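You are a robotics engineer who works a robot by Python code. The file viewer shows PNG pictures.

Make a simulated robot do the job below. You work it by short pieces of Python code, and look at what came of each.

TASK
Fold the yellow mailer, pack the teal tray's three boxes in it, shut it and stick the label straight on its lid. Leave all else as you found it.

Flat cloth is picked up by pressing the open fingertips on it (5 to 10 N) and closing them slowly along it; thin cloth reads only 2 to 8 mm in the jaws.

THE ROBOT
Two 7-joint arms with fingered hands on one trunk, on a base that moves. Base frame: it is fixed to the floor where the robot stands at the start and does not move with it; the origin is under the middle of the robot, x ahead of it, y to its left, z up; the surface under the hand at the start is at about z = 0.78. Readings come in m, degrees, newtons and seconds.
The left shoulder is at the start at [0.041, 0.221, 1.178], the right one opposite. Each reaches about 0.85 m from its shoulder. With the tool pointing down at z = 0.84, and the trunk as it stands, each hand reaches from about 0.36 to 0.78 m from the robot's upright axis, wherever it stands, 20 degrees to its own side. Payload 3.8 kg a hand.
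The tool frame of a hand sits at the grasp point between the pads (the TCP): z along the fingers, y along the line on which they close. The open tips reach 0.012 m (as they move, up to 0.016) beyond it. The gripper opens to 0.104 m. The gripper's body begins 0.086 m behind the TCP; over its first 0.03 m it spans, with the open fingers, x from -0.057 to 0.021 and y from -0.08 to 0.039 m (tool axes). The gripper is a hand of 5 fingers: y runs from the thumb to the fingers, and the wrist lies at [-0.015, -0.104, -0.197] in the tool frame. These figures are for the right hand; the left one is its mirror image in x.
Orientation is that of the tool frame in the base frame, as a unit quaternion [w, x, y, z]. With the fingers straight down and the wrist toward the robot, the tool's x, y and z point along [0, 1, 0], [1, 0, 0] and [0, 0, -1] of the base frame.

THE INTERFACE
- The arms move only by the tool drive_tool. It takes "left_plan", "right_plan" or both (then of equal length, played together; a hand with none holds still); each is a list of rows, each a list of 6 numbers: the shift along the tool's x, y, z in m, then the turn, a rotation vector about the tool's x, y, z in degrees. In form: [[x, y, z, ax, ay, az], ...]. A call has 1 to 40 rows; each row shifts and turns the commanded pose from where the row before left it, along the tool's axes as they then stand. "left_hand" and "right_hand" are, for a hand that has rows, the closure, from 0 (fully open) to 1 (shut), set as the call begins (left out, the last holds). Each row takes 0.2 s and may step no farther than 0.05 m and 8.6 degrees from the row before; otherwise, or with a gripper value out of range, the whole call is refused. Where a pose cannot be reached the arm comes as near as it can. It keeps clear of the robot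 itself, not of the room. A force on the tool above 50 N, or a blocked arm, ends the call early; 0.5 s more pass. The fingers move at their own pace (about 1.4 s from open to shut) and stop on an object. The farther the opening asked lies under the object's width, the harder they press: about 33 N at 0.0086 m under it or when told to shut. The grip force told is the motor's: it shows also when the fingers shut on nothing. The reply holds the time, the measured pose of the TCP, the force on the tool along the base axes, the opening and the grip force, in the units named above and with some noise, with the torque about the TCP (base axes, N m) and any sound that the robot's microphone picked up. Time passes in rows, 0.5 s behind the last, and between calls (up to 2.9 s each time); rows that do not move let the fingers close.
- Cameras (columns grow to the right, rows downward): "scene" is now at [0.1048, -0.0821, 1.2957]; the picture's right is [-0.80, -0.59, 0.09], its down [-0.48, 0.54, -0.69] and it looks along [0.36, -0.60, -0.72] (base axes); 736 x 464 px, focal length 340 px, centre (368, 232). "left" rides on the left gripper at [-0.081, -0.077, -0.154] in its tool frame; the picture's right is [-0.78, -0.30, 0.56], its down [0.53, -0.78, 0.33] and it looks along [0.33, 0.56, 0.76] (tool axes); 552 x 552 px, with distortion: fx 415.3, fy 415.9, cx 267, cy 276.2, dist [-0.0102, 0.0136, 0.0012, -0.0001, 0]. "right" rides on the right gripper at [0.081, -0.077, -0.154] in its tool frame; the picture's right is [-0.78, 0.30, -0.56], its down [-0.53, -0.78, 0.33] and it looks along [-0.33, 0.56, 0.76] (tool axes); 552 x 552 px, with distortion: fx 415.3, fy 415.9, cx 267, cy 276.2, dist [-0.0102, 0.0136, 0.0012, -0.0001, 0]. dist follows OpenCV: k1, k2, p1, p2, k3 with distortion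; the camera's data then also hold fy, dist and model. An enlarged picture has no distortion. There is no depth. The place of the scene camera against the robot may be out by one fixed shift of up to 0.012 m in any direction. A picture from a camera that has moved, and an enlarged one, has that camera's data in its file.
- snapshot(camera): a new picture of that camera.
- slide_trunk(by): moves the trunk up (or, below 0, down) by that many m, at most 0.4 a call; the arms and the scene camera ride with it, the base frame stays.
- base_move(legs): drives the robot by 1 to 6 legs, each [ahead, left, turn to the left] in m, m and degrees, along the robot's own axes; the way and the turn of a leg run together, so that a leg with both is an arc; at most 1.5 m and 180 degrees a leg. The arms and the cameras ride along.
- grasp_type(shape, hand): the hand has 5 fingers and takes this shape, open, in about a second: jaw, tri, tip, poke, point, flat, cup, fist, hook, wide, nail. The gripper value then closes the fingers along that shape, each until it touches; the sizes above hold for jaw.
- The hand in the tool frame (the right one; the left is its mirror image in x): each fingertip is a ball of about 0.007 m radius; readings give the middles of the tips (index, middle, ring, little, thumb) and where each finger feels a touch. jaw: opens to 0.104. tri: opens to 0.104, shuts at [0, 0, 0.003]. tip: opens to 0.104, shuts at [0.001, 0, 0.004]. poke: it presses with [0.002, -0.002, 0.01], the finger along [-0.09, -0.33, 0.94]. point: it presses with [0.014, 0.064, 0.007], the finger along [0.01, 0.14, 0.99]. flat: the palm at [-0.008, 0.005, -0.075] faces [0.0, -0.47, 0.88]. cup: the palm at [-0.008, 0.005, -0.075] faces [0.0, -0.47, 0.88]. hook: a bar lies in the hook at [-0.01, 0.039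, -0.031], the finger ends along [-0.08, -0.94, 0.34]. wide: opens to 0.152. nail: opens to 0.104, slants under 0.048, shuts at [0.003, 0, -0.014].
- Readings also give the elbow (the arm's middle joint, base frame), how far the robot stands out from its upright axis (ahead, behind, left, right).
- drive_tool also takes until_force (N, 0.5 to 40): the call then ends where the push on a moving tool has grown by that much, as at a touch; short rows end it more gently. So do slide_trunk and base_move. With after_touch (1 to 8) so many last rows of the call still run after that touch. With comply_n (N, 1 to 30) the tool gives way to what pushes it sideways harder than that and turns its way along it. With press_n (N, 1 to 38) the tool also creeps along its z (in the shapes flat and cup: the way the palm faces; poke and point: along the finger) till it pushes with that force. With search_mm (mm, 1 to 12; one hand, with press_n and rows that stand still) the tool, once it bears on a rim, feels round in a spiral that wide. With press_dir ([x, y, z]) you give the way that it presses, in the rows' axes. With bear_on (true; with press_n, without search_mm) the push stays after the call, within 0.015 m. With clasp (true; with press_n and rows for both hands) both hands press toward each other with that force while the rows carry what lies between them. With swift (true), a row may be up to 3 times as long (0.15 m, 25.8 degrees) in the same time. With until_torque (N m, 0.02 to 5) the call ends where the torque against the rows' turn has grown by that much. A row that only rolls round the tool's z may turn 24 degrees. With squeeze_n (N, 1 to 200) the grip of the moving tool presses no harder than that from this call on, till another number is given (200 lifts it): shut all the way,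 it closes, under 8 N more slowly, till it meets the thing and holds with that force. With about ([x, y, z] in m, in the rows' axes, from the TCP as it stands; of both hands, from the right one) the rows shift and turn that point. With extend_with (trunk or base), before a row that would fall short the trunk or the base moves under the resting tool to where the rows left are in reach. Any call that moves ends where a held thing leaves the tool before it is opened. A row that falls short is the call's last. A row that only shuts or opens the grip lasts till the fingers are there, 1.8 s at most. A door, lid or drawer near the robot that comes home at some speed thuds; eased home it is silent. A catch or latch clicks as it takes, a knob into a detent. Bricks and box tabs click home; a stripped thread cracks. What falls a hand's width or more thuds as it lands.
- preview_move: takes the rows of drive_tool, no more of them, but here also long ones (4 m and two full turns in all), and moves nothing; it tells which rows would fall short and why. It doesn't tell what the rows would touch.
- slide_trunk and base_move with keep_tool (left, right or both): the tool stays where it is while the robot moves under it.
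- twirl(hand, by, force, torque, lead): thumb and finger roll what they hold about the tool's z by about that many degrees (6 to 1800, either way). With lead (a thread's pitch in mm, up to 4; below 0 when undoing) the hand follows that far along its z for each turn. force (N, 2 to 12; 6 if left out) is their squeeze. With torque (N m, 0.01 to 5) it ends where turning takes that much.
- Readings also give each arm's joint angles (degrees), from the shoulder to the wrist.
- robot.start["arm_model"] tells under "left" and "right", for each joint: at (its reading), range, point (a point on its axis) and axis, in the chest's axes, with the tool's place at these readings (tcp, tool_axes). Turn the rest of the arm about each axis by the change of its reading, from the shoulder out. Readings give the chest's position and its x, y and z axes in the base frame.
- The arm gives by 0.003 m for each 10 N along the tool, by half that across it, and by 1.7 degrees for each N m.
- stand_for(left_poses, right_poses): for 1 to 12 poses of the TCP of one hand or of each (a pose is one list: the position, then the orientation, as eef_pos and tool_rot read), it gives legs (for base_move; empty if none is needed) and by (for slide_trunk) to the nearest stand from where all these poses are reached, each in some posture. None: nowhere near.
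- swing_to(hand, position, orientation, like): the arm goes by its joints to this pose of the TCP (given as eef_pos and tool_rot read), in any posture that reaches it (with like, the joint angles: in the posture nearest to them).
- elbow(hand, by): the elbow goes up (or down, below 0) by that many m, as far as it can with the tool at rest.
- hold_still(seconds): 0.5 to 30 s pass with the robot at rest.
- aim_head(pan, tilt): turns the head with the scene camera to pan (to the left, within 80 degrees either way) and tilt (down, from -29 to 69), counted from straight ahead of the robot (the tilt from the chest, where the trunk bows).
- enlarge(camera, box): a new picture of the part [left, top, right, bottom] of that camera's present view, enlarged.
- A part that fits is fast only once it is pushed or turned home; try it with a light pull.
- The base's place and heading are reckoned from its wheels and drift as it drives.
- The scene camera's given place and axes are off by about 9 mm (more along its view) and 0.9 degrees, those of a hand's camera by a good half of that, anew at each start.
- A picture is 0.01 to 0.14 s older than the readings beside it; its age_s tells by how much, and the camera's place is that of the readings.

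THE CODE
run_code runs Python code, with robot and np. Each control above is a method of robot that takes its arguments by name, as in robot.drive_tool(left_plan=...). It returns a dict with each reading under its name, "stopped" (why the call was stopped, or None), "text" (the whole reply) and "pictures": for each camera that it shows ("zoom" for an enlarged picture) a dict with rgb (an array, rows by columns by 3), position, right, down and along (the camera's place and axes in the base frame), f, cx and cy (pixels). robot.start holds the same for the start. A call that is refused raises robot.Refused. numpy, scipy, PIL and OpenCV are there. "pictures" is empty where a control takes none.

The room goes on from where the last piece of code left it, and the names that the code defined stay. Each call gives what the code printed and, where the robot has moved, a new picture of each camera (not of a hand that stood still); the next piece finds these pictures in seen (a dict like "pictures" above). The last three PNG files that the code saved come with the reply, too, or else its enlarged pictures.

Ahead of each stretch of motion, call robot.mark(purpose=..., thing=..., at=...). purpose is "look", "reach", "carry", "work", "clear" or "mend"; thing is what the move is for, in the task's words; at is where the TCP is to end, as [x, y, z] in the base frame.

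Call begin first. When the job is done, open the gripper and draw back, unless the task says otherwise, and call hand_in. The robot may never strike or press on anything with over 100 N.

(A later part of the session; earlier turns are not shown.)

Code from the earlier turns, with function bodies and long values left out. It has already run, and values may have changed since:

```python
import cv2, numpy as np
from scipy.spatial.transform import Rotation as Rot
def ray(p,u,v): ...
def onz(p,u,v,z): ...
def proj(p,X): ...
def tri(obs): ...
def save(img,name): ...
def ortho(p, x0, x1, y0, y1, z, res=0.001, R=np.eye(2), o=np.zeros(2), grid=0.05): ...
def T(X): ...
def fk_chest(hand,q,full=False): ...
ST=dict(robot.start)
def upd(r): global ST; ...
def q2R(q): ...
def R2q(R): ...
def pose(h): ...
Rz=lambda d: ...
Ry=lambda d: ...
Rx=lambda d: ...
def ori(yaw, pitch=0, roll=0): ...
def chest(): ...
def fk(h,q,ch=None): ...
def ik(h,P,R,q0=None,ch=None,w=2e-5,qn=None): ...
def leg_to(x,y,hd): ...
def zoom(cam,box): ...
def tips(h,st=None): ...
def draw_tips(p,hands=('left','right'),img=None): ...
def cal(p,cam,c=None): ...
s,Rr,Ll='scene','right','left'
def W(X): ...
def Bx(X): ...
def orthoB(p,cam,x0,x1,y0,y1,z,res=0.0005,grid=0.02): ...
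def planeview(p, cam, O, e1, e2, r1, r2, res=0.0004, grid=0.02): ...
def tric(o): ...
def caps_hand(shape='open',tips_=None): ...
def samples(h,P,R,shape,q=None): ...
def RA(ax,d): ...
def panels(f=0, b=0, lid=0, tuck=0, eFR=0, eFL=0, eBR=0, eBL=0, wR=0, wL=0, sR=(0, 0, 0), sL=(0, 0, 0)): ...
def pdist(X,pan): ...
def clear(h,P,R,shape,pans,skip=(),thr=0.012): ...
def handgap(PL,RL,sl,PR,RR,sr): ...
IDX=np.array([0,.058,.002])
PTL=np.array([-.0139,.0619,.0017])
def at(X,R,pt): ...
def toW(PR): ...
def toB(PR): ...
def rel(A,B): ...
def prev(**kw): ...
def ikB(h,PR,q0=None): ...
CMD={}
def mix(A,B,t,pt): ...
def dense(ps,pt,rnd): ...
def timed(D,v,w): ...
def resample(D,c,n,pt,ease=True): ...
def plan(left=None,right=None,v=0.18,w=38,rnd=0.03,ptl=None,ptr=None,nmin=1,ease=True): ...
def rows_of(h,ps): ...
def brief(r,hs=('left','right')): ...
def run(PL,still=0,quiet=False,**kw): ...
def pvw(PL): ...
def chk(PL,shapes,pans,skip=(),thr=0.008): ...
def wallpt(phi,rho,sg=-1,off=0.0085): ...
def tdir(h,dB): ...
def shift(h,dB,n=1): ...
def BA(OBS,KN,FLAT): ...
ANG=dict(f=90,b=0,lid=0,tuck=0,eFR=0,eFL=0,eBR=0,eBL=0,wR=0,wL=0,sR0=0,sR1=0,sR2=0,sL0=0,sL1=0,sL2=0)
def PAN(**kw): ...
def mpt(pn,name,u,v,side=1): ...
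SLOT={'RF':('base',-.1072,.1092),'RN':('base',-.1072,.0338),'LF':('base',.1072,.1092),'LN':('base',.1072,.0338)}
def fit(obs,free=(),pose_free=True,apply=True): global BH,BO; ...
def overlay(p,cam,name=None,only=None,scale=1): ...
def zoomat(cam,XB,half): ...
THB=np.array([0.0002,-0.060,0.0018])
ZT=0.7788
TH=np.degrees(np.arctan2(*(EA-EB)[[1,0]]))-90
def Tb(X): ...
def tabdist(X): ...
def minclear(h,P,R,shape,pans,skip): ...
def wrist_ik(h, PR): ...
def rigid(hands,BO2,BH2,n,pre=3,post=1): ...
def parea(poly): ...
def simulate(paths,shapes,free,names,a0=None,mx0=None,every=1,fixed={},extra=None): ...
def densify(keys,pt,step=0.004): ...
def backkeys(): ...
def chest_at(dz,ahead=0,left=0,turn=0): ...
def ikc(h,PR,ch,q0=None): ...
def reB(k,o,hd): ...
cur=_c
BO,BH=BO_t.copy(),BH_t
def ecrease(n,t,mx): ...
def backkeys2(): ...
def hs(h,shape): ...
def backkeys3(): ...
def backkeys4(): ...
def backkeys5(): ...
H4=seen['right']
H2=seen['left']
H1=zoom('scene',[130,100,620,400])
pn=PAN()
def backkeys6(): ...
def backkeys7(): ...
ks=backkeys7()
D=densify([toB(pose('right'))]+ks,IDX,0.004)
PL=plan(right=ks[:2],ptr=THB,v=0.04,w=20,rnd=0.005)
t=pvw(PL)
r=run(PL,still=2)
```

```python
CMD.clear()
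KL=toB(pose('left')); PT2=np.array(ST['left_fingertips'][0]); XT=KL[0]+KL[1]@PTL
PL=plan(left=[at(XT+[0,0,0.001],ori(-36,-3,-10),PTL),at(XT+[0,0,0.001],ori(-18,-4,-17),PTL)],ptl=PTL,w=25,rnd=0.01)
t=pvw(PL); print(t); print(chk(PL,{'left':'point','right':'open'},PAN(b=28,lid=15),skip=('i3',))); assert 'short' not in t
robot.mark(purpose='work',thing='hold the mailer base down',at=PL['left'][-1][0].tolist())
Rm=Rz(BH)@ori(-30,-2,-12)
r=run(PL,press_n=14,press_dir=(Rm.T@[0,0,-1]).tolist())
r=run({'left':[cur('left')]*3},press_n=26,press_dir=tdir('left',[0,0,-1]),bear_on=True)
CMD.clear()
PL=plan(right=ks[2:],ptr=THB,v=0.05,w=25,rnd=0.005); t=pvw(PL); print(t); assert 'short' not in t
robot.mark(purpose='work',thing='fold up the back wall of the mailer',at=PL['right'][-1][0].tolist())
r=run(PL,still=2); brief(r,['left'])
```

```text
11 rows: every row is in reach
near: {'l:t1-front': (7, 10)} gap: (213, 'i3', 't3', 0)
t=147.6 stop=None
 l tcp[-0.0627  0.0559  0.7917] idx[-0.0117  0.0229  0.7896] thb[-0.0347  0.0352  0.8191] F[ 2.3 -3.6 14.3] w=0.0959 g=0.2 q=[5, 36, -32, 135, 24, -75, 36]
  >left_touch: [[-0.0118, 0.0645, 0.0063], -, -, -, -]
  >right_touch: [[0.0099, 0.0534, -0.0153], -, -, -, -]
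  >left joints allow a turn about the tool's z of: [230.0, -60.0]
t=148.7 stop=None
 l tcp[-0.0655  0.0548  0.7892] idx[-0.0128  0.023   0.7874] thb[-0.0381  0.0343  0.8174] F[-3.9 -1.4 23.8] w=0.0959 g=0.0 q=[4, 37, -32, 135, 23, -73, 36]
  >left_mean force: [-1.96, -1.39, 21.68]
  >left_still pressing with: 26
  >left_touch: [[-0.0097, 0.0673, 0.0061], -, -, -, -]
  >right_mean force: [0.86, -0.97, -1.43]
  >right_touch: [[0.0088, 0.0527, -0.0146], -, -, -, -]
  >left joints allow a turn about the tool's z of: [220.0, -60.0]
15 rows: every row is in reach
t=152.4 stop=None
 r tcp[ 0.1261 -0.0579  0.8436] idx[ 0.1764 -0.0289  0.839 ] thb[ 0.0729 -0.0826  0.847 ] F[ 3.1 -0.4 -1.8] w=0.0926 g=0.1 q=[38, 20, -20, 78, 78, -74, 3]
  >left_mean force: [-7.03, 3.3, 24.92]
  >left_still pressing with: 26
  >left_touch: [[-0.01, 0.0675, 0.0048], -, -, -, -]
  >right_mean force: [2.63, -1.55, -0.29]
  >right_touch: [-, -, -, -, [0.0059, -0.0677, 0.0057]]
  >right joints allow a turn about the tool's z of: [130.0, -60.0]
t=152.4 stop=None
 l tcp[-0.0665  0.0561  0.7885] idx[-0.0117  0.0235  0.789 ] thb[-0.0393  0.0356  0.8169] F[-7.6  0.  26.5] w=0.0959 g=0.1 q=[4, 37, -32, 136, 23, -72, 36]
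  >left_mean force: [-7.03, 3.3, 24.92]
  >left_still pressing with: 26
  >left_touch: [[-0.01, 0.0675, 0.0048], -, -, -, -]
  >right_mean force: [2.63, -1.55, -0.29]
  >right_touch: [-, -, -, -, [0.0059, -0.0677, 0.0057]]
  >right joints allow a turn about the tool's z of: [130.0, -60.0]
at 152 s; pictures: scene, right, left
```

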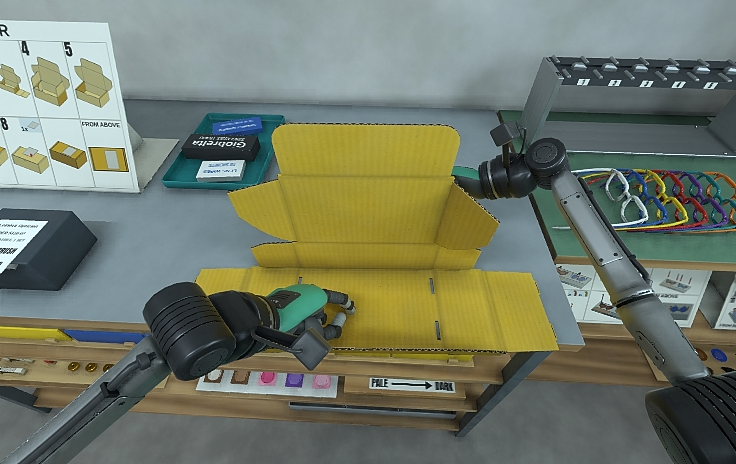

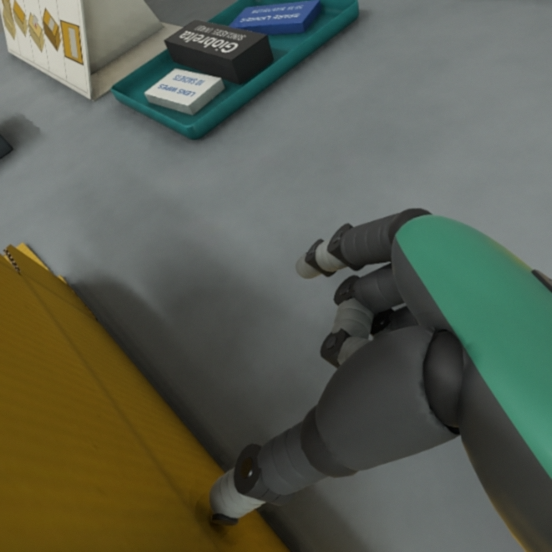

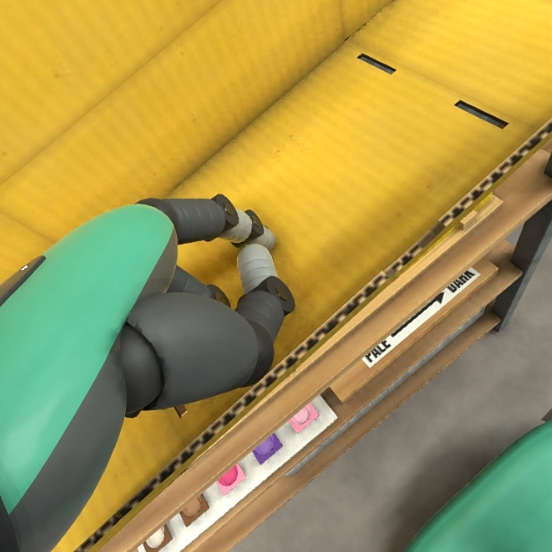

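```python
CMD.clear(); KL=toB(pose('left'))
ks=[]
for phi,rho,y,o in[(108,0.066,-0.083,(28,-4,47)),(120,0.066,-0.083,(30,-4,42)),(131,0.066,-0.083,(32,-4,38)),(143,0.066,-0.083,(34,-4,34))]:
    x,z=wallpt(phi,rho,1); ks.append(at([x,y,z],ori(*o),THB))
D=densify([toB(pose('right'))]+ks,THB,0.004)
a,mx=simulate({'right':D,'left':[KL]*len(D)},{'right':'open','left':'point'},['b','lid','wR','wL','eBL'],['back','lid','wingR','wingL','earBL','tuck'],a0=dict(b=97,lid=6,wR=37),mx0=dict(b=95,lid=18,wR=68),every=2)
print(handgap(*KL,'point',*ks[-1],'open'))
PL=plan(right=ks,ptr=THB,v=0.04,w=25,rnd=0.005); print(pvw(PL))
```

```text
0 {'b': 95, 'lid': 7, 'wR': 37, 'wL': 0, 'eBL': 0} ['r:t3-back 3.6N']
2 {'b': 100, 'lid': 7, 'wR': 37, 'wL': 0, 'eBL': 0} ['r:t3-back 3.7N']
4 {'b': 106, 'lid': 8, 'wR': 37, 'wL': 0, 'eBL': 0} ['r:t3-back 3.8N']
6 {'b': 112, 'lid': 8, 'wR': 37, 'wL': 0, 'eBL': 0} ['r:t3-back 3.9N']
8 {'b': 118, 'lid': 9, 'wR': 37, 'wL': 0, 'eBL': 0} ['r:t3-back 4.1N']
10 {'b': 123, 'lid': 9, 'wR': 37, 'wL': 0, 'eBL': 0} ['r:t3-back 4.2N']
12 {'b': 128, 'lid': 2, 'wR': 37, 'wL': -1, 'eBL': 0} ['r:t3-back 5.2N', 'l:wrist-wingL 0.3N']
14 {'b': 134, 'lid': -6, 'wR': 37, 'wL': -2, 'eBL': 0} ['r:t3-back 6.5N', 'l:wrist-wingL 0.7N']
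16 {'b': 138, 'lid': -17, 'wR': 37, 'wL': -1, 'eBL': 0} ['r:t3-back 10.2N', 'l:palm-lid 1.5N', 'l:palm-wingL 1.5N']
(103, 'i3', 't3')
10 rows: every row is in reach
at 154 s; pictures: scene
```

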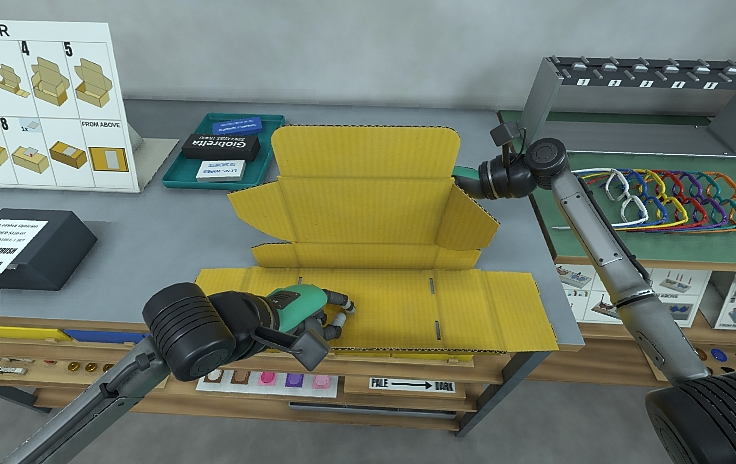

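```python
robot.mark(purpose='work',thing='fold up the back wall of the mailer',at=PL['right'][-1][0].tolist())
r=run(PL,still=3); brief(r,['left'])
```

```text
t=157.5 stop=None
 r tcp[ 0.0759 -0.0506  0.828 ] idx[ 0.1231 -0.0169  0.822 ] thb[ 0.0262 -0.0852  0.8323] F[7.  0.2 4.6] w=0.0926 g=0.2 q=[34, 26, -27, 95, 66, -75, 6]
  >left_mean force: [-9.08, 5.2, 25.46]
  >left_still pressing with: 26
  >left_touch: [[-0.0113, 0.0687, 0.0053], -, -, -, -]
  >right_mean force: [6.75, -2.46, 5.04]
  >right_touch: [-, -, -, -, [-0.0039, -0.0681, 0.0029]]
  >right joints allow a turn about the tool's z of: [160.0, -100.0]
t=157.5 stop=None
 l tcp[-0.0679  0.0565  0.7889] idx[-0.0122  0.0237  0.7892] thb[-0.0408  0.0361  0.8174] F[-10.8   2.1  26.9] w=0.0002 g=0.0 q=[3, 37, -32, 136, 23, -72, 36]
  >left_mean force: [-9.08, 5.2, 25.46]
  >left_still pressing with: 26
  >left_touch: [[-0.0113, 0.0687, 0.0053], -, -, -, -]
  >right_mean force: [6.75, -2.46, 5.04]
  >right_touch: [-, -, -, -, [-0.0039, -0.0681, 0.0029]]
  >right joints allow a turn about the tool's z of: [160.0, -100.0]
at 158 s; pictures: scene, right, left
```

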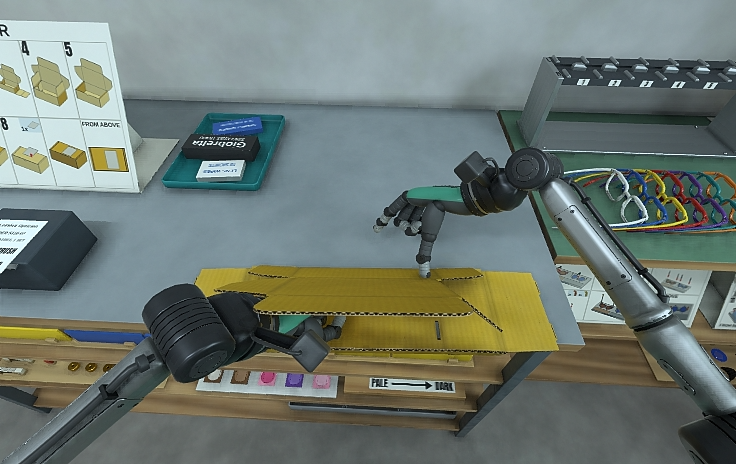

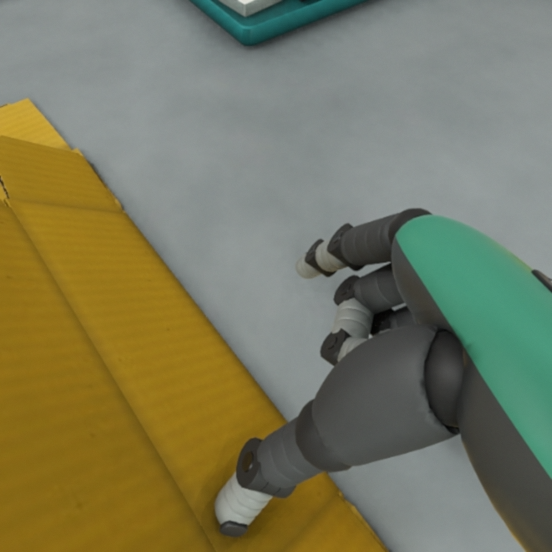

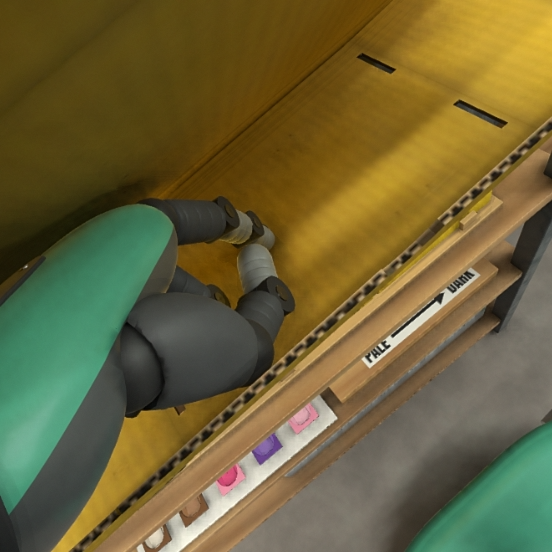

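```python
ANG.update(b=80,lid=-3,wR=37,f=73)
def earpt(name,key,e,h=0.045,w=0.055,**kw):
    o,e1,e2,n,_=PAN(**{key:e},**kw)[name]; return o+h*e1+w*e2-0.0085*n
def search(h,shape,pt,skip,X,pn,yaws,pits,rols,other=None,thr=0.002):
    out=[]
    Xs,rs,ns=hs(h,shape); m=~np.isin(ns,skip); Xs,rs=Xs[m][::2],rs[m][::2]
    oris=[(a,b,c) for a in yaws for b in pits for c in rols]; RR=np.array([ori(*o) for o in oris])
    A=np.einsum('oij,nj->oni',RR,Xs-pt)+X; F=A.reshape(-1,3); d=tabdist(F)
    for p in pn.values(): d=np.minimum(d,pdist(F,p))
    if other is not None:
        from scipy.spatial import cKDTree
        Y,r2=other
        for rv in np.unique(r2.round(3)): d=np.minimum(d,cKDTree(Y[r2.round(3)==rv]).query(F)[0]-rv-0.01)
    c=(d.reshape(len(oris),-1)-rs).min(1)
    return {o:round(float(v)*1000,1) for o,v in zip(oris,c) if v>thr}
def other(h,shape,k=None):
    k=k or toB(pose(h)); X,rr,nm=hs(h,shape); return k[0]+X@k[1].T,rr
def show(res,n=10):
    ks=sorted(res,key=lambda o:-min(res[o],7)+0.02*(abs(o[2])+abs(o[1]-10))); return len(res),[(o,res[o]) for o in ks[:n]]
OL=other('left','point')
for nm_,key,pre in(('earBR','eBR',{}),('earFR','eFR',{'eBR':72})):
  for pt,skip in((IDX,('i3',)),(THB,('t3',))):
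    for e in(0,45,90,128):
        pn=PAN(**{key:e},**pre); pn={k:v for k,v in pn.items() if not k.endswith('L')}
        res=search('right','open',pt,skip,earpt(nm_,key,e),pn,range(0,136,15),range(-20,61,10),range(-45,76,15),OL)
        print(nm_,skip,e,show(res,7))
```

```text
earBR ('i3',) 0 (87, [((105, 10, 45), 7.0), ((120, 10, 45), 7.6), ((135, 10, 45), 7.6), ((90, 10, 60), 7.6), ((105, 10, 60), 7.6), ((120, 10, 60), 7.6), ((135, 10, 60), 7.6)])
earBR ('i3',) 45 (166, [((60, 10, 45), 7.5), ((75, 10, 45), 8.2), ((90, 10, 45), 8.2), ((105, 10, 45), 7.4), ((60, 0, 45), 7.0), ((75, 0, 45), 7.3), ((90, 0, 45), 6.9)])
earBR ('i3',) 90 (136, [((45, 10, 30), 7.6), ((60, 10, 30), 7.5), ((105, 10, -30), 7.1), ((75, 10, 30), 6.8), ((120, 20, -30), 7.1), ((45, 10, 45), 9.3), ((60, 10, 45), 8.6)])
earBR ('i3',) 128 (123, [((45, 10, 0), 6.9), ((60, 10, -15), 7.4), ((45, 10, 30), 7.4), ((60, 10, -30), 7.3), ((75, 10, -30), 8.7), ((90, 10, -30), 7.0), ((75, 0, -30), 7.2)])
earBR ('t3',) 0 (134, [((75, 10, 30), 7.0), ((30, -10, 15), 6.9), ((30, 0, 30), 7.2), ((45, 0, 30), 8.3), ((60, 0, 30), 8.6), ((60, 10, 30), 6.8), ((75, 0, 30), 8.1)])
earBR ('t3',) 45 (143, [((0, 10, 30), 7.2), ((15, 10, 30), 8.2), ((30, 10, 30), 8.4), ((45, 10, 30), 7.8), ((0, -10, 15), 7.8), ((0, 0, 30), 9.7), ((15, 0, 30), 10.0)])
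earBR ('t3',) 90 (102, [((135, 20, -30), 7.9), ((0, 10, 45), 12.5), ((90, 40, -15), 7.8), ((135, 10, -45), 8.6), ((75, 40, -15), 6.9), ((120, 30, -30), 8.8), ((135, 30, -30), 9.3)])
earBR ('t3',) 128 (100, [((105, 10, -30), 8.7), ((120, 10, -30), 7.7), ((135, 10, -30), 11.9), ((75, 30, -15), 8.9), ((90, 30, -15), 9.4), ((90, 20, -30), 9.0), ((105, 20, -30), 11.0)])
earFR ('i3',) 0 (250, [((0, 40, 0), 8.3), ((15, 40, 0), 8.2), ((30, 40, 0), 7.3), ((15, 30, -15), 7.0), ((30, 30, -15), 7.0), ((0, 50, 0), 9.9), ((15, 50, 0), 9.7)])
earFR ('i3',) 45 (289, [((45, 30, 0), 7.4), ((60, 30, 0), 7.3), ((30, 40, 0), 8.4), ((45, 40, 0), 9.1), ((60, 40, 0), 9.0), ((15, 40, 0), 6.9), ((15, 30, 15), 7.1)])
earFR ('i3',) 90 (281, [((75, 20, 0), 7.2), ((90, 20, 0), 7.8), ((105, 20, 0), 7.7), ((120, 10, -15), 6.9), ((60, 20, 15), 7.7), ((75, 20, 15), 8.0), ((90, 20, -15), 7.5)])
earFR ('i3',) 128 (177, [((105, 10, 0), 7.0), ((90, 20, 0), 7.2), ((120, 10, -15), 7.0), ((105, 20, -15), 7.0), ((45, 10, 30), 7.2), ((60, 10, 30), 8.4), ((135, 10, -30), 8.0)])
earFR ('t3',) 0 (159, [((105, 10, -45), 9.8), ((120, 10, -45), 9.2), ((135, 10, -45), 7.7), ((0, 60, 0), 9.9), ((15, 60, 0), 9.5), ((30, 60, 0), 8.0), ((120, -10, -30), 7.4)])
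earFR ('t3',) 45 (213, [((30, 50, 0), 7.4), ((45, 50, 0), 8.1), ((60, 50, 0), 7.9), ((120, 10, -45), 8.4), ((135, 10, -45), 11.3), ((15, 60, 0), 9.4), ((30, 60, 0), 11.3)])
earFR ('t3',) 90 (166, [((60, 40, 0), 7.4), ((75, 40, 0), 8.6), ((90, 40, 0), 9.0), ((105, 40, 0), 8.7), ((120, 40, 0), 7.8), ((30, 30, 15), 7.1), ((45, 30, 15), 7.4)])
earFR ('t3',) 128 (171, [((30, 10, 15), 9.7), ((45, 10, 15), 9.1), ((60, 10, 15), 8.0), ((90, 30, 0), 7.8), ((105, 30, 0), 8.6), ((15, 20, 15), 8.2), ((30, 0, 15), 8.7)])
at 158 s; pictures: none, as the robot has not moved
```

```python
def reachcost(h,X,o,pt,ch=None):
    c,C=ch or chest(); sg=1 if h=='left' else -1
    S=Bx(c+C@np.array([0.04,sg*0.221,0])); R=ori(*o); Wc=X-R@pt+R@np.array([sg*0.015,-.104,-.197]); d=Wc-S; L=np.linalg.norm(d)
    if L<0.275 or L>0.595: return None
    u=d/L; a=(0.293**2-0.329**2+L*L)/(2*L); rho=np.sqrt(max(0.293**2-a*a,0)); dn=np.array([0,0,-1.]); dn=dn-u*(dn@u); dn/=np.linalg.norm(dn); ou=np.array([0,sg*1.,0]); ou=ou-u*(ou@u)-dn*(ou@dn); ou/=np.linalg.norm(ou)
    ax=R@np.array([0,.6018,.7987]); best=None
    for sw in(15,35,55):
        E=S+a*u+rho*(np.cos(np.radians(sw))*dn+np.sin(np.radians(sw))*ou); f=(Wc-E)/np.linalg.norm(Wc-E); b=np.degrees(np.arccos(f@ax))
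        best=b if best is None else min(best,b)
    if best>100: return None
    return max(0,best-80)*0.5+max(0,0.30-L)*300+max(0,L-0.57)*300
def dp(h,shape,pt,skip,stages,yaws,pits,rols,oth=None,start=None,good=8,wstart=0.3,ch=None):
    prevc=None; back=[]
    for X,pn in stages:
        res=search(h,shape,pt,skip,X,pn,yaws,pits,rols,oth,thr=0.001); os_=[];cs=[]
        for o,c in res.items():
            rc=reachcost(h,X,o,pt,ch)
            if rc is not None: os_.append(o); cs.append(rc+4*max(0,good-c))
        if not os_: print('no attitude at',X); return None,None
        Q=Rot.from_matrix(np.array([ori(*o) for o in os_])).as_quat(); cs=np.array(cs,float)
        if prevc is None:
            if start is not None: cs+=wstart*2*np.degrees(np.arccos(np.clip(abs(Q@Rot.from_matrix(start).as_quat()),0,1)))
            bi=None
        else:
            A=2*np.degrees(np.arccos(np.clip(abs(Q@Qp.T),0,1))); M=prevc[None]+0.3*A+0.015*A**2; bi=M.argmin(1); cs+=M.min(1)
        back.append((os_,bi,res)); prevc,Qp=cs,Q
    i=prevc.argmin(); tot=prevc[i]; path=[]
    for os_,bi,res in back[::-1]:
        path.append((os_[i],res[os_[i]])); i=bi[i] if bi is not None else None
    return path[::-1],round(float(tot),1)
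def side_only(pn,sd): return {k:v for k,v in pn.items() if not k.endswith('L' if sd=='R' else 'R')}
ES=(-12,20,50,80,105,130)
G=(range(-45,136,15),range(-20,61,10),range(-45,76,15))
R0=toB(pose('right'))[1]
for nm_,key,pre in(('earBR','eBR',{}),('earFR','eFR',{'eBR':72})):
  for pt,skip in((IDX,('i3',)),(THB,('t3',))):
    st=[(earpt(nm_,key,e),side_only(PAN(**{key:max(e,0)},**pre),'R')) for e in ES]
    print(nm_,skip,dp('right','open',pt,skip,st,*G,OL,R0))
```

```text
earBR ('i3',) ([((30, -10, 60), 11.2), ((30, -10, 75), 4.8), ((30, -10, 75), 9.6), ((30, -10, 75), 11.5), ((30, -10, 75), 10.3), ((30, -10, 75), 7.3)], 32.1)
earBR ('t3',) ([((-15, 0, 60), 9.5), ((-15, 0, 60), 7.6), ((-15, 0, 60), 15.4), ((-15, 0, 60), 20.9), ((-15, 0, 60), 20.9), ((-15, 0, 60), 8.7)], 18.5)
earFR ('i3',) ([((15, 40, 45), 16.0), ((15, 40, 45), 8.0), ((30, 30, 45), 9.0), ((30, 30, 45), 10.7), ((30, 30, 45), 9.8), ((30, 30, 45), 6.8)], 29.5)
earFR ('t3',) ([((0, 50, 45), 12.9), ((0, 50, 45), 8.0), ((0, 50, 45), 14.2), ((0, 50, 45), 16.5), ((0, 50, 45), 14.6), ((0, 50, 45), 9.4)], 18.6)
at 158 s; pictures: none, as the robot has not moved
```

```python
RB=ori(-12,0,58)
x,z=wallpt(105,0.066,1); rel1=at([x,-0.088,z],ori(25,-3,45),THB)
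x,z=wallpt(76,0.062,1); rel2=at([x,-0.10,z],ori(10,-2,54),THB)
pre=at(earpt('earBR','eBR',-14,0.045,0.054),ori(-8,0,58),THB)
arcB=[at(earpt('earBR','eBR',e,0.045,0.054,b=bb),RB,THB) for e,bb in((0,81),(20,84),(40,85),(60,84),(80,82),(100,79),(118,76),(134,73))]
D=densify([toB(pose('right')),rel1,rel2,pre]+arcB,THB,0.005)
a,mx=simulate({'right':D},{'right':'open'},['b','lid','wR','eBR'],['back','lid','wingR','earBR','tuck'],a0=dict(b=137,lid=-3,wR=37),mx0=dict(b=137,lid=0,wR=68),every=4)
PL=plan(right=[rel1,rel2,pre],ptr=THB,v=0.09,w=35,rnd=0.012); print(pvw(PL)); print(prev(right=[rel1,rel2,pre]+arcB))
print([handgap(*KL,'point',*k,'open')[0] for k in arcB],[clear('right',*k,'open',{n:v for n,v in PAN().items() if n in('outR','inR','front','earFR','base')}) for k in arcB])
```

```text
0 {'b': 137, 'lid': 3, 'wR': 37, 'eBR': 0} ['r:t3-back 4.5N']
4 {'b': 123, 'lid': 3, 'wR': 37, 'eBR': 0} ['r:t3-back 3.5N']
8 {'b': 108, 'lid': 2, 'wR': 37, 'eBR': 0} ['r:t3-back 2.3N']
12 {'b': 94, 'lid': 0, 'wR': 37, 'eBR': 0} ['r:t3-back 1.2N']
16 {'b': 80, 'lid': -1, 'wR': 37, 'eBR': 0} []
20 {'b': 79, 'lid': -1, 'wR': 37, 'eBR': 0} []
24 {'b': 79, 'lid': -1, 'wR': 37, 'eBR': 0} []
28 {'b': 79, 'lid': -1, 'wR': 37, 'eBR': 0} []
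32 {'b': 79, 'lid': -1, 'wR': 37, 'eBR': 0} []
36 {'b': 83, 'lid': 0, 'wR': 37, 'eBR': 12} ['r:t3-earBR 0.4N']
40 {'b': 84, 'lid': 0, 'wR': 37, 'eBR': 30} ['r:t3-earBR 0.6N']
44 {'b': 85, 'lid': 0, 'wR': 37, 'eBR': 50} ['r:t3-earBR 0.9N']
48 {'b': 83, 'lid': 0, 'wR': 37, 'eBR': 70} ['r:t3-earBR 1.2N']
52 {'b': 79, 'lid': -1, 'wR': 37, 'eBR': 90} ['r:t3-earBR 1.5N']
56 {'b': 75, 'lid': -1, 'wR': 37, 'eBR': 109} ['r:t3-earBR 1.7N']
60 {'b': 71, 'lid': -1, 'wR': 37, 'eBR': 125} ['r:t3-earBR 1.8N']
62 {'b': 69, 'lid': -2, 'wR': 37, 'eBR': 132} ['r:t3-earBR 1.9N']
12 rows: every row is in reach
every row is in reach
[201, 192, 180, 165, 148, 132, 119, 111] [{}, {}, {}, {}, {}, {}, {}, {}]
at 160 s; pictures: scene
```

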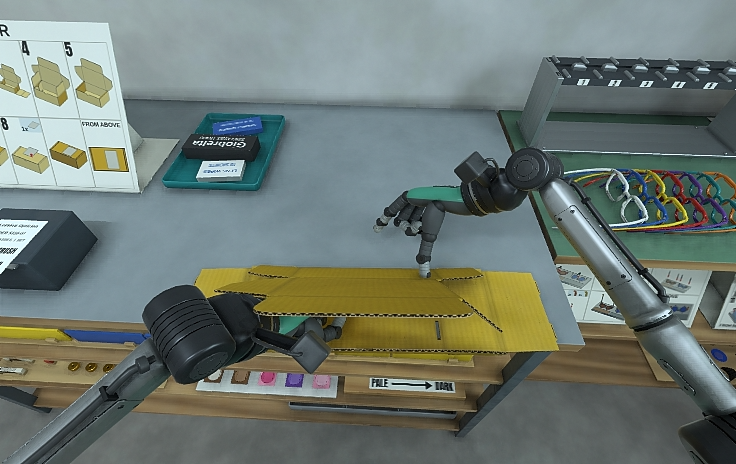

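```python
robot.mark(purpose='reach',thing="the back wall's right ear",at=PL['right'][-1][0].tolist())
r=run(PL); brief(r,['left'])
H1=zoom('scene',[150,90,600,390])
```

```text
t=163.3 stop=None
 r tcp[ 0.1611 -0.1725  0.8215] idx[ 0.2191 -0.1791  0.8206] thb[ 0.1021 -0.1617  0.8212] F[ 0.3 -0.4 -0.4] w=0.0947 g=0.0 q=[16, 24, -4, 92, 70, -49, 19]
  >left_still pressing with: 26
  >left_touch: [[-0.011, 0.0694, 0.0046], -, -, -, -]
  >right joints allow a turn about the tool's z of: [150.0, -90.0]
t=163.3 stop=None
 l tcp[-0.0674  0.0565  0.789 ] idx[-0.0116  0.0238  0.7893] thb[-0.0402  0.0361  0.8175] F[-8.5  1.9 27.3] w=0.0002 g=0.1 q=[3, 37, -32, 136, 23, -72, 36]
  >left_still pressing with: 26
  >left_touch: [[-0.011, 0.0694, 0.0046], -, -, -, -]
  >right joints allow a turn about the tool's z of: [150.0, -90.0]
at 164 s; pictures: scene, right, 214_zoom.png
```

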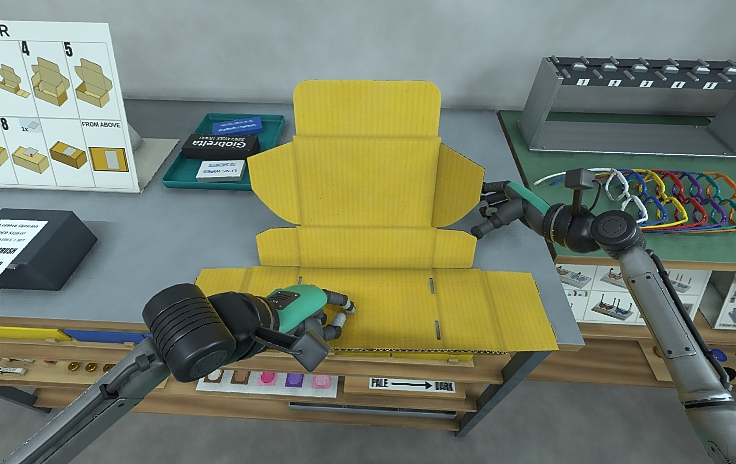

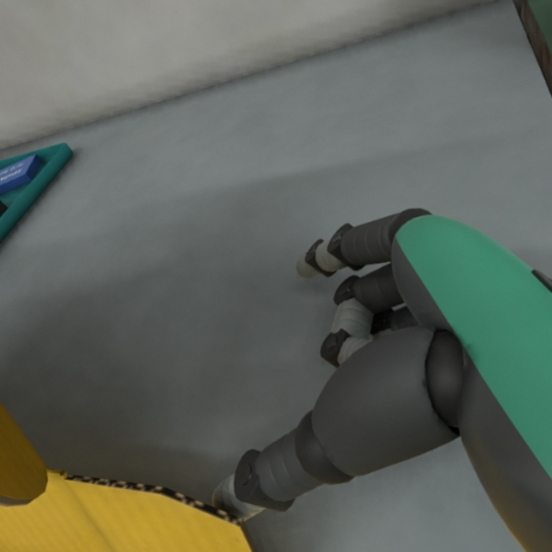

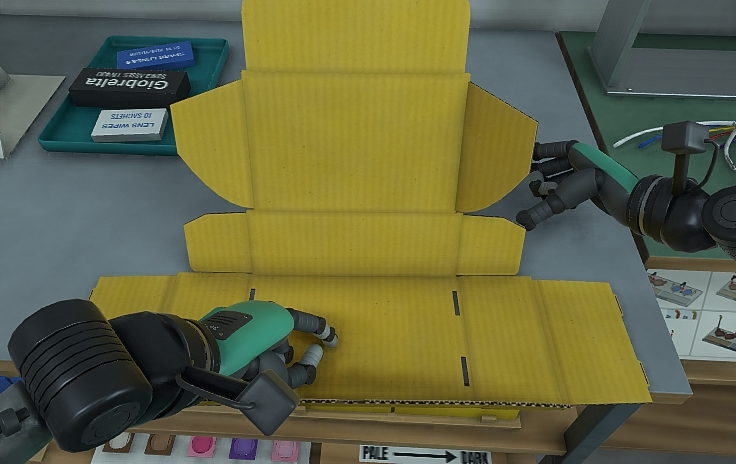

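```python
fit([(H1,s,455.5,303,SLOT['RF']),(H1,s,465,372,SLOT['RN']),(H1,s,652,402,('inR',-.065,.0745)),(H1,s,609,283,('inR',.065,.0745)),(H1,s,100,278,('inL',.065,.0745)),(H1,s,178,154,('wingL',.063,.068)),(H1,s,171,105,('wingL',.11,.068)),(H1,s,242,70,('lid',.103,.139)),(H1,s,470,74,('lid',-.103,.139)),
 (H1,s,185,225,('earBL',.061,.068)),(H1,s,526,229,('earBR',.061,.068)),(H1,s,537,122,('wingR',.11,.068)),(H1,s,530,172,('wingR',.063,.068)),(H1,s,246,210,('back',.111,.0778)),(H1,s,463,213,('back',-.111,.0778)),(H1,s,576,405,('earFR',.061,.068,0))],free=('b','lid','wR','wL','f'))
print(Tb(BO),BH-TH)
overlay(H1,'scene','o1.png');
```

```text
moved [-2.8  1.7] turn -0.13 {'b': 65.7, 'lid': 3.7, 'wR': 36.3, 'wL': 3.3, 'f': 72.1} res mm [1.1 0.6 0.1 0.6 1.6 0.6 0.7 3.2 1.4 1.9 1.3 1.  1.5 1.2 0.1 1.5]
[ 0.0431 -0.2673  0.    ] 2.1313708768479707
at 164 s; pictures: o1.png
```

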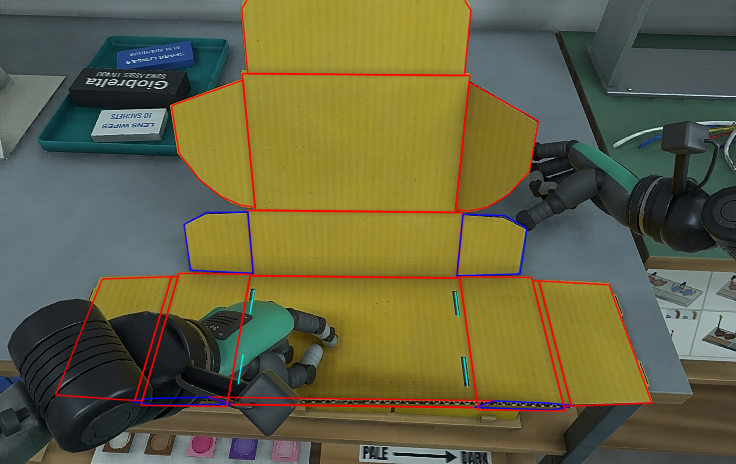

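```python
_caps=caps_hand
def caps_hand(shape='open',tips_=None):
    if not shape.startswith('jaw'): return _caps(shape)
    c=float(shape[3:] or 0); d=0.052*c
    C=[]
    for i,(x,dz,dy) in enumerate(((.006,0,0),(-.011,.001,.001),(-.028,-.003,.001),(-.043,-.022,-.001))):
        p='imrl'[i]
        tip=(x,.058+dy-d,.003+dz); dip=(x,.0533+dy-d*0.74,-.0105+dz+0.003*c); pip=(x,.0453+dy-d*0.37,-.034+dz*0.7+0.003*c); mcp=(x,.028,-.0765+dz*0.4)
        C+=[(p+'3',tip,dip,.007),(p+'2',dip,pip,.0085),(p+'1',pip,mcp,.009)]
    tip=(0,-.060+d,.002); ip=(0,-.055+d*0.7,-.019+0.004*c); mc=(0,-.0425+d*0.32,-.046+0.002*c)
    C+=[('t3',tip,ip,.008),('t2',ip,mc,.0095),('t1',mc,(.002,-.027,-.089),.015)]
    return C+[k for k in _caps('open') if k[0] in('palm','wrist','cam')]
CMD.clear()
KH=(np.array([0.008,0.232,ZT+0.013]),ori(-24,0))
print(ikB('left',KH),clear('left',*KH,'jaw0.2',PAN(),thr=0.02))
for b_,l_ in((100,4),(120,4),(140,0),(165,-20)): print(b_,clear('left',*KH,'jaw0.2',{k:v for k,v in PAN(b=b_,lid=l_).items() if k in('lid','wingL','tuck','earBL')},thr=0.03))
print('bench edge at y=.25:',-Tb(W([0,0.25,0]))[0])
ks=[]
for phi,rho,y,o in[(60,0.064,-0.10,(10,0,58)),(75,0.064,-0.08,(20,0,58)),(90,0.064,-0.07,(24,-3,54)),(108,0.064,-0.065,(28,-4,47)),(125,0.064,-0.065,(30,-4,42)),(142,0.064,-0.065,(32,0,38)),(155,0.064,-0.065,(32,6,36)),(167,0.064,-0.065,(32,12,36))]:
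    x,z=wallpt(phi,rho,1); ks.append(at([x,y,z],ori(*o),THB))
KB=ks
D=densify([toB(pose('right'))]+ks,THB,0.005)
def ex(pn):
    X=np.array([mpt(pn,n,u,v,0) for n,u,v in(('front',0.05,.0778),('front',-0.05,.0778),('earFR',.076,0.0),('earFR',.075,.02),('earFR',.075,.04),('earFR',.06,.02),('earFR',.045,.02),('earFR',.06,.04),('earFR',.045,.04))]); e=0
    for k in('lid','wingR','tuck'): e+=0.5*1500*(np.minimum(pdist(X,pn[k])-0.004,0)**2).sum()
    return e
a,mx=simulate({'right':D},{'right':'open'},['b','lid','wR','f','eFR'],['back','lid','wingR','earBR','tuck','front','earFR'],a0=dict(b=66,lid=3,wR=36),mx0=dict(b=118,lid=15,wR=68,f=124),every=4,extra=ex)
print(prev(right=ks),[ikB('right',k)[0] for k in ks[-2:]],clear('right',*ks[-1],'open',{}))
```

```text
(array([ -3.,  58., -10., 127.,  44., -57.,  15.]), np.float64(0.0), np.float64(0.0)) {'m3-inL': -1, 'i3-inL': 0, 't3-inL': 0, 'm3-bench': 2, 'i3-stripL': 3, 'r3-inL': 3, 'i3-bench': 3, 't3-bench': 4, 'r3-bench': 6, 'i3-outL': 8, 'm2-inL': 10, 'i2-inL': 11, 'i2-stripL': 13, 'm2-bench': 13, 'r2-inL': 14, 'i2-bench': 14, 'm3-stripL': 15, 'i2-outL': 16, 'r2-bench': 17, 't2-inL': 19}
100 {'m3-bench': 2, 'i3-bench': 3, 't3-bench': 4, 'r3-bench': 6, 'm2-bench': 13, 'i2-bench': 14, 'r2-bench': 17, 't2-bench': 22, 'i2-earBL': 25, 'l3-bench': 25, 'i1-earBL': 26, 'i3-earBL': 26}
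120 {'m3-bench': 2, 'i3-bench': 3, 't3-bench': 4, 'r3-bench': 6, 'm2-bench': 13, 'i2-bench': 14, 'r2-bench': 17, 'i1-earBL': 20, 'i2-earBL': 20, 'i3-earBL': 22, 't2-bench': 22, 'l3-bench': 25}
140 {'m3-bench': 2, 'i3-bench': 3, 't3-bench': 4, 'r3-bench': 6, 'm2-bench': 13, 'i2-bench': 14, 'r2-bench': 17, 'i2-earBL': 19, 'i3-earBL': 20, 't2-bench': 22, 'i1-earBL': 24, 'l3-bench': 25}
165 {'m3-bench': 2, 'i3-bench': 3, 't3-bench': 4, 'r3-bench': 6, 'm2-bench': 13, 'i2-bench': 14, 'r2-bench': 17, 'i3-earBL': 20, 'i2-earBL': 22, 't2-bench': 22, 'l3-bench': 25}
bench edge at y=.25: -0.03378895197334227
0 {'b': 66, 'lid': 2, 'wR': 37, 'f': 72, 'eFR': 0} []
4 {'b': 66, 'lid': 2, 'wR': 37, 'f': 72, 'eFR': 0} []
8 {'b': 66, 'lid': 2, 'wR': 37, 'f': 72, 'eFR': 0} []
12 {'b': 66, 'lid': 2, 'wR': 37, 'f': 72, 'eFR': 0} []
16 {'b': 68, 'lid': 2, 'wR': 37, 'f': 72, 'eFR': 0} ['r:t3-back 0.2N']
20 {'b': 78, 'lid': 3, 'wR': 37, 'f': 72, 'eFR': 0} ['r:t3-back 1.0N']
24 {'b': 93, 'lid': 4, 'wR': 37, 'f': 72, 'eFR': 0} ['r:t3-back 2.2N']
28 {'b': 106, 'lid': 5, 'wR': 37, 'f': 72, 'eFR': 0} ['r:t3-back 3.3N']
32 {'b': 123, 'lid': 7, 'wR': 37, 'f': 72, 'eFR': 0} ['r:t3-back 4.4N']
36 {'b': 140, 'lid': 7, 'wR': 37, 'f': 72, 'eFR': -1} ['r:t3-back 4.9N']
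40 {'b': 155, 'lid': -6, 'wR': 26, 'f': 65, 'eFR': -11} ['r:t3-back 7.3N']
42 {'b': 163, 'lid': -14, 'wR': 21, 'f': 62, 'eFR': -10} ['r:t3-back 8.6N']
every row is in reach [array([ 24.,  25., -23., 102.,  66., -64.,   2.]), array([ 19.,  26., -21., 104.,  69., -58.,  -5.])] {}
at 166 s; pictures: scene
```

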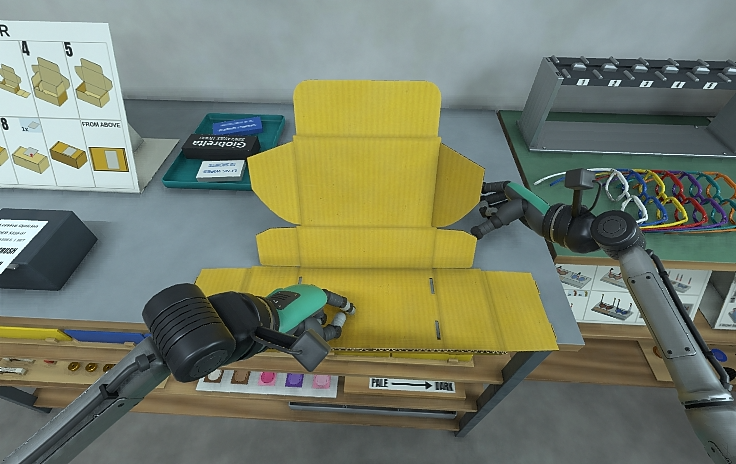

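```python
KL=toB(pose('left'))
KH=(np.array([0.018,0.230,ZT+0.022]),ori(-24,0))
kl=[(KL[0]+[0.004,0.003,0.04],KL[1]),(KL[0]+[0.01,0.06,0.095],ori(-22,-2,-8)),(np.array([0.0,0.20,ZT+0.095]),ori(-24,0,0))]
PL=plan(left=kl,right=[at([0.112,-0.14,ZT+0.048],ori(-2,0,58),THB),KB[0]],ptr=THB,v=0.14,rnd=0.03)
t=pvw(PL); print(t); print(chk(PL,{'left':'point','right':'open'},PAN())); assert 'short' not in t
robot.mark(purpose='mend',thing='hold the mailer by its left side panel to crease the walls harder',at=W(KH[0]).tolist())
r=run(PL)
r=upd(robot.grasp_type(shape='jaw',hand='left'))
PL=plan(left=[(KH[0]+[-0.003,0,0.03],KH[1]),KH],v=0.08,rnd=0.02); print(chk(PL,{'left':'jaw0.3','right':'open'},PAN()))
r=run(PL,left_hand=0.3)
CMD.clear(); robot.mark(purpose='work',thing='hold the mailer down',at=(pose('left')[0]-[0,0,0.01]).tolist())
r=run({'left':shift('left',[0,0,-0.006],2)},still=5,press_n=30,press_dir=tdir('left',[0,0,-1]),bear_on=True)
```

```text
10 rows: every row is in reach
near: {'r:t2-earBR': (2, 0), 'r:t3-earBR': (3, 0), 'r:t3-back': (6, 8), 'r:t2-back': (8, 9)} gap: (199, 'i3', 't3', 1)
t=171.0 stop=None
 l tcp[0.0038 0.2014 0.8599] idx[0.0538 0.1643 0.8552] thb[0.0263 0.1716 0.8839] F[ 0.9 -0.4 -0.6] w=0.0959 g=0.1 q=[10, 51, -10, 134, 46, -80, 17]
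 r tcp[ 0.1718 -0.0894  0.8304] idx[ 0.2289 -0.0777  0.8292] thb[ 0.1123 -0.0974  0.8305] F[0.5 0.2 0.6] w=0.0947 g=0.1 q=[30, 20, -13, 80, 76, -59, 8]
  >left joints allow a turn about the tool's z of: [210.0, -60.0]
  >right joints allow a turn about the tool's z of: [130.0, -60.0]
near: {} gap: (274, 'i2', 't3', 0)
t=174.1 stop=None
 l tcp[0.0178 0.2286 0.8011] idx[0.0555 0.2056 0.7964] thb[-0.0229  0.2459  0.7982] F[ 0.7 -0.8  0. ] w=0.0728 g=0.0 q=[-2, 51, -6, 128, 43, -64, 10]
  >left joints allow a turn about the tool's z of: [200.0, -110.0]
t=175.8 stop=None
 l tcp[0.0193 0.2289 0.7948] idx[0.0571 0.2061 0.7903] thb[-0.0234  0.2473  0.7912] F[-1.4  2.  30.1] w=0.0706 g=0.1 q=[-1, 50, -8, 126, 42, -62, 9]
  >left_mean force: [0.13, 0.54, 28.25]
  >left_still pressing with: 30
  >left_touch: [[-0.0099, 0.0472, 0.0109], [0.0085, 0.0421, 0.0106], -, -, [-0.0048, -0.0505, 0.0103]]
  >right_mean force: [0.01, 0.08, -0.12]
  >left joints allow a turn about the tool's z of: [200.0, -120.0]
at 176 s; pictures: scene, right, left
```

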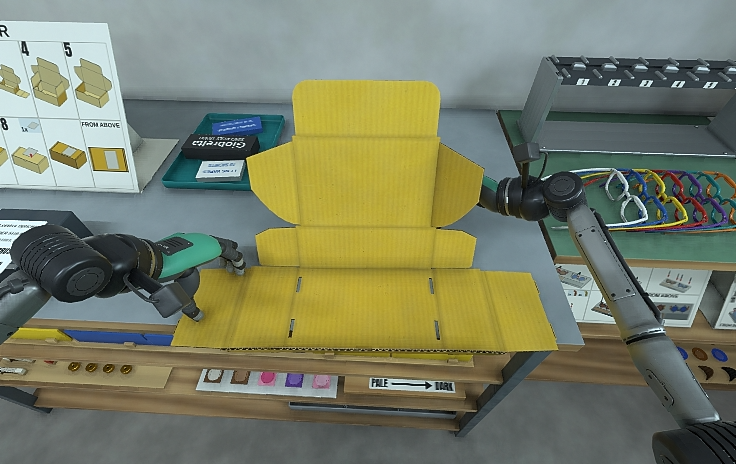

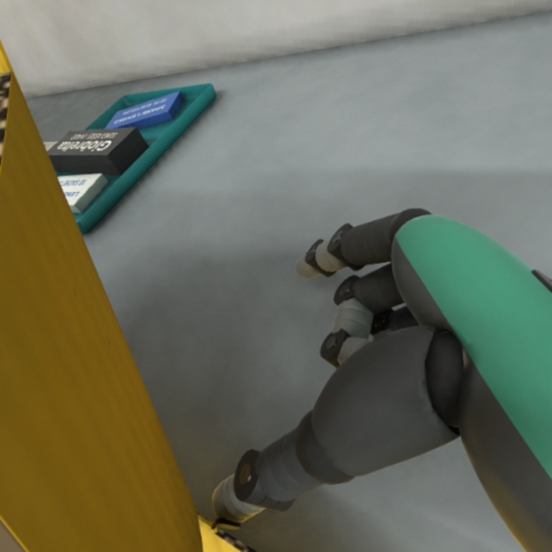

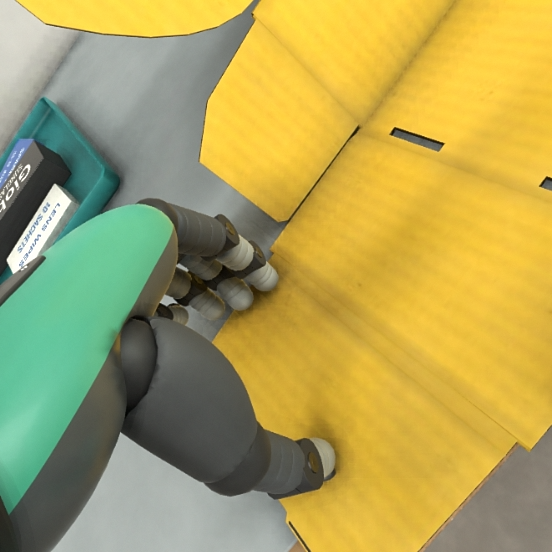

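```python
CMD.pop('right',None)
PL=plan(right=KB[1:-1],ptr=THB,v=0.07,w=30,rnd=0.005); t=pvw(PL); print(t); assert 'short' not in t
robot.mark(purpose='mend',thing='crease the back wall of the mailer harder',at=W(KB[-1][0]).tolist())
r=run(PL,still=2); brief(r,['left'])
```

```text
12 rows: every row is in reach
t=181.2 stop=None
 r tcp[ 0.0678 -0.0356  0.8298] idx[ 0.1165 -0.0038  0.8336] thb[ 0.0147 -0.067   0.8271] F[ 3.2  2.3 12. ] w=0.0927 g=0.0 q=[25, 26, -24, 102, 66, -65, 4]
  >left_mean force: [-0.9, -0.79, 29.64]
  >left_still pressing with: 30
  >left_touch: [[-0.0102, 0.0422, 0.0113], [0.0079, 0.0494, 0.0116], -, -, [-0.0026, -0.048, 0.0108]]
  >right_mean force: [5.27, 0.09, 12.42]
  >right_touch: [-, -, -, -, [-0.0028, -0.0699, 0.0016]]
  >right joints allow a turn about the tool's z of: [170.0, -160.0]
t=181.2 stop=None
 l tcp[0.0189 0.2278 0.7944] idx[0.0523 0.2065 0.7912] thb[-0.0192  0.2474  0.7903] F[-0.5 -1.4 28.8] w=0.0696 g=3.3 q=[-1, 50, -8, 126, 42, -62, 9]
  >left_mean force: [-0.9, -0.79, 29.64]
  >left_still pressing with: 30
  >left_touch: [[-0.0102, 0.0422, 0.0113], [0.0079, 0.0494, 0.0116], -, -, [-0.0026, -0.048, 0.0108]]
  >right_mean force: [5.27, 0.09, 12.42]
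  >right_touch: [-, -, -, -, [-0.0028, -0.0699, 0.0016]]
  >right joints allow a turn about the tool's z of: [170.0, -160.0]
at 181 s; pictures: scene, right
```

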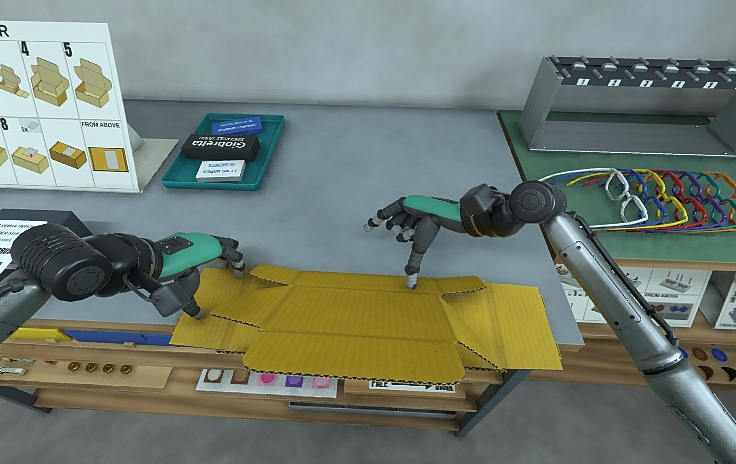

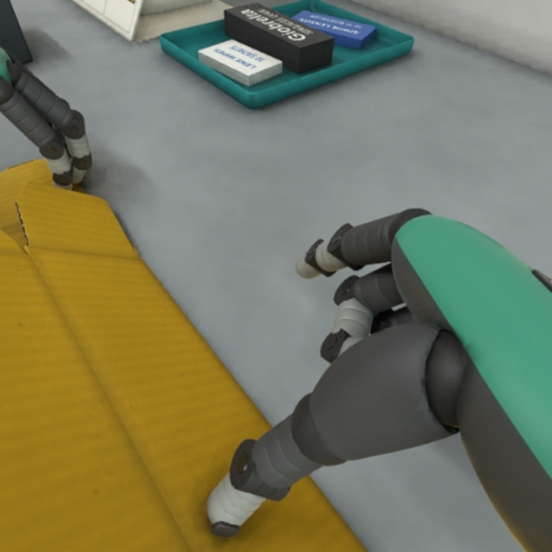

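```python
H1=zoom('scene',[160,230,580,420]); H4=seen['right']; H2=robot.snapshot(camera='left')['pictures']['left']
H5=zoom('scene',[420,260,540,390]); save(H2['rgb'],'l.png'); save(H1['rgb'],'s.png'); save(H5['rgb'],'s2.png')
```

```text
at 184 s; pictures: l.png, s.png, s2.png
```

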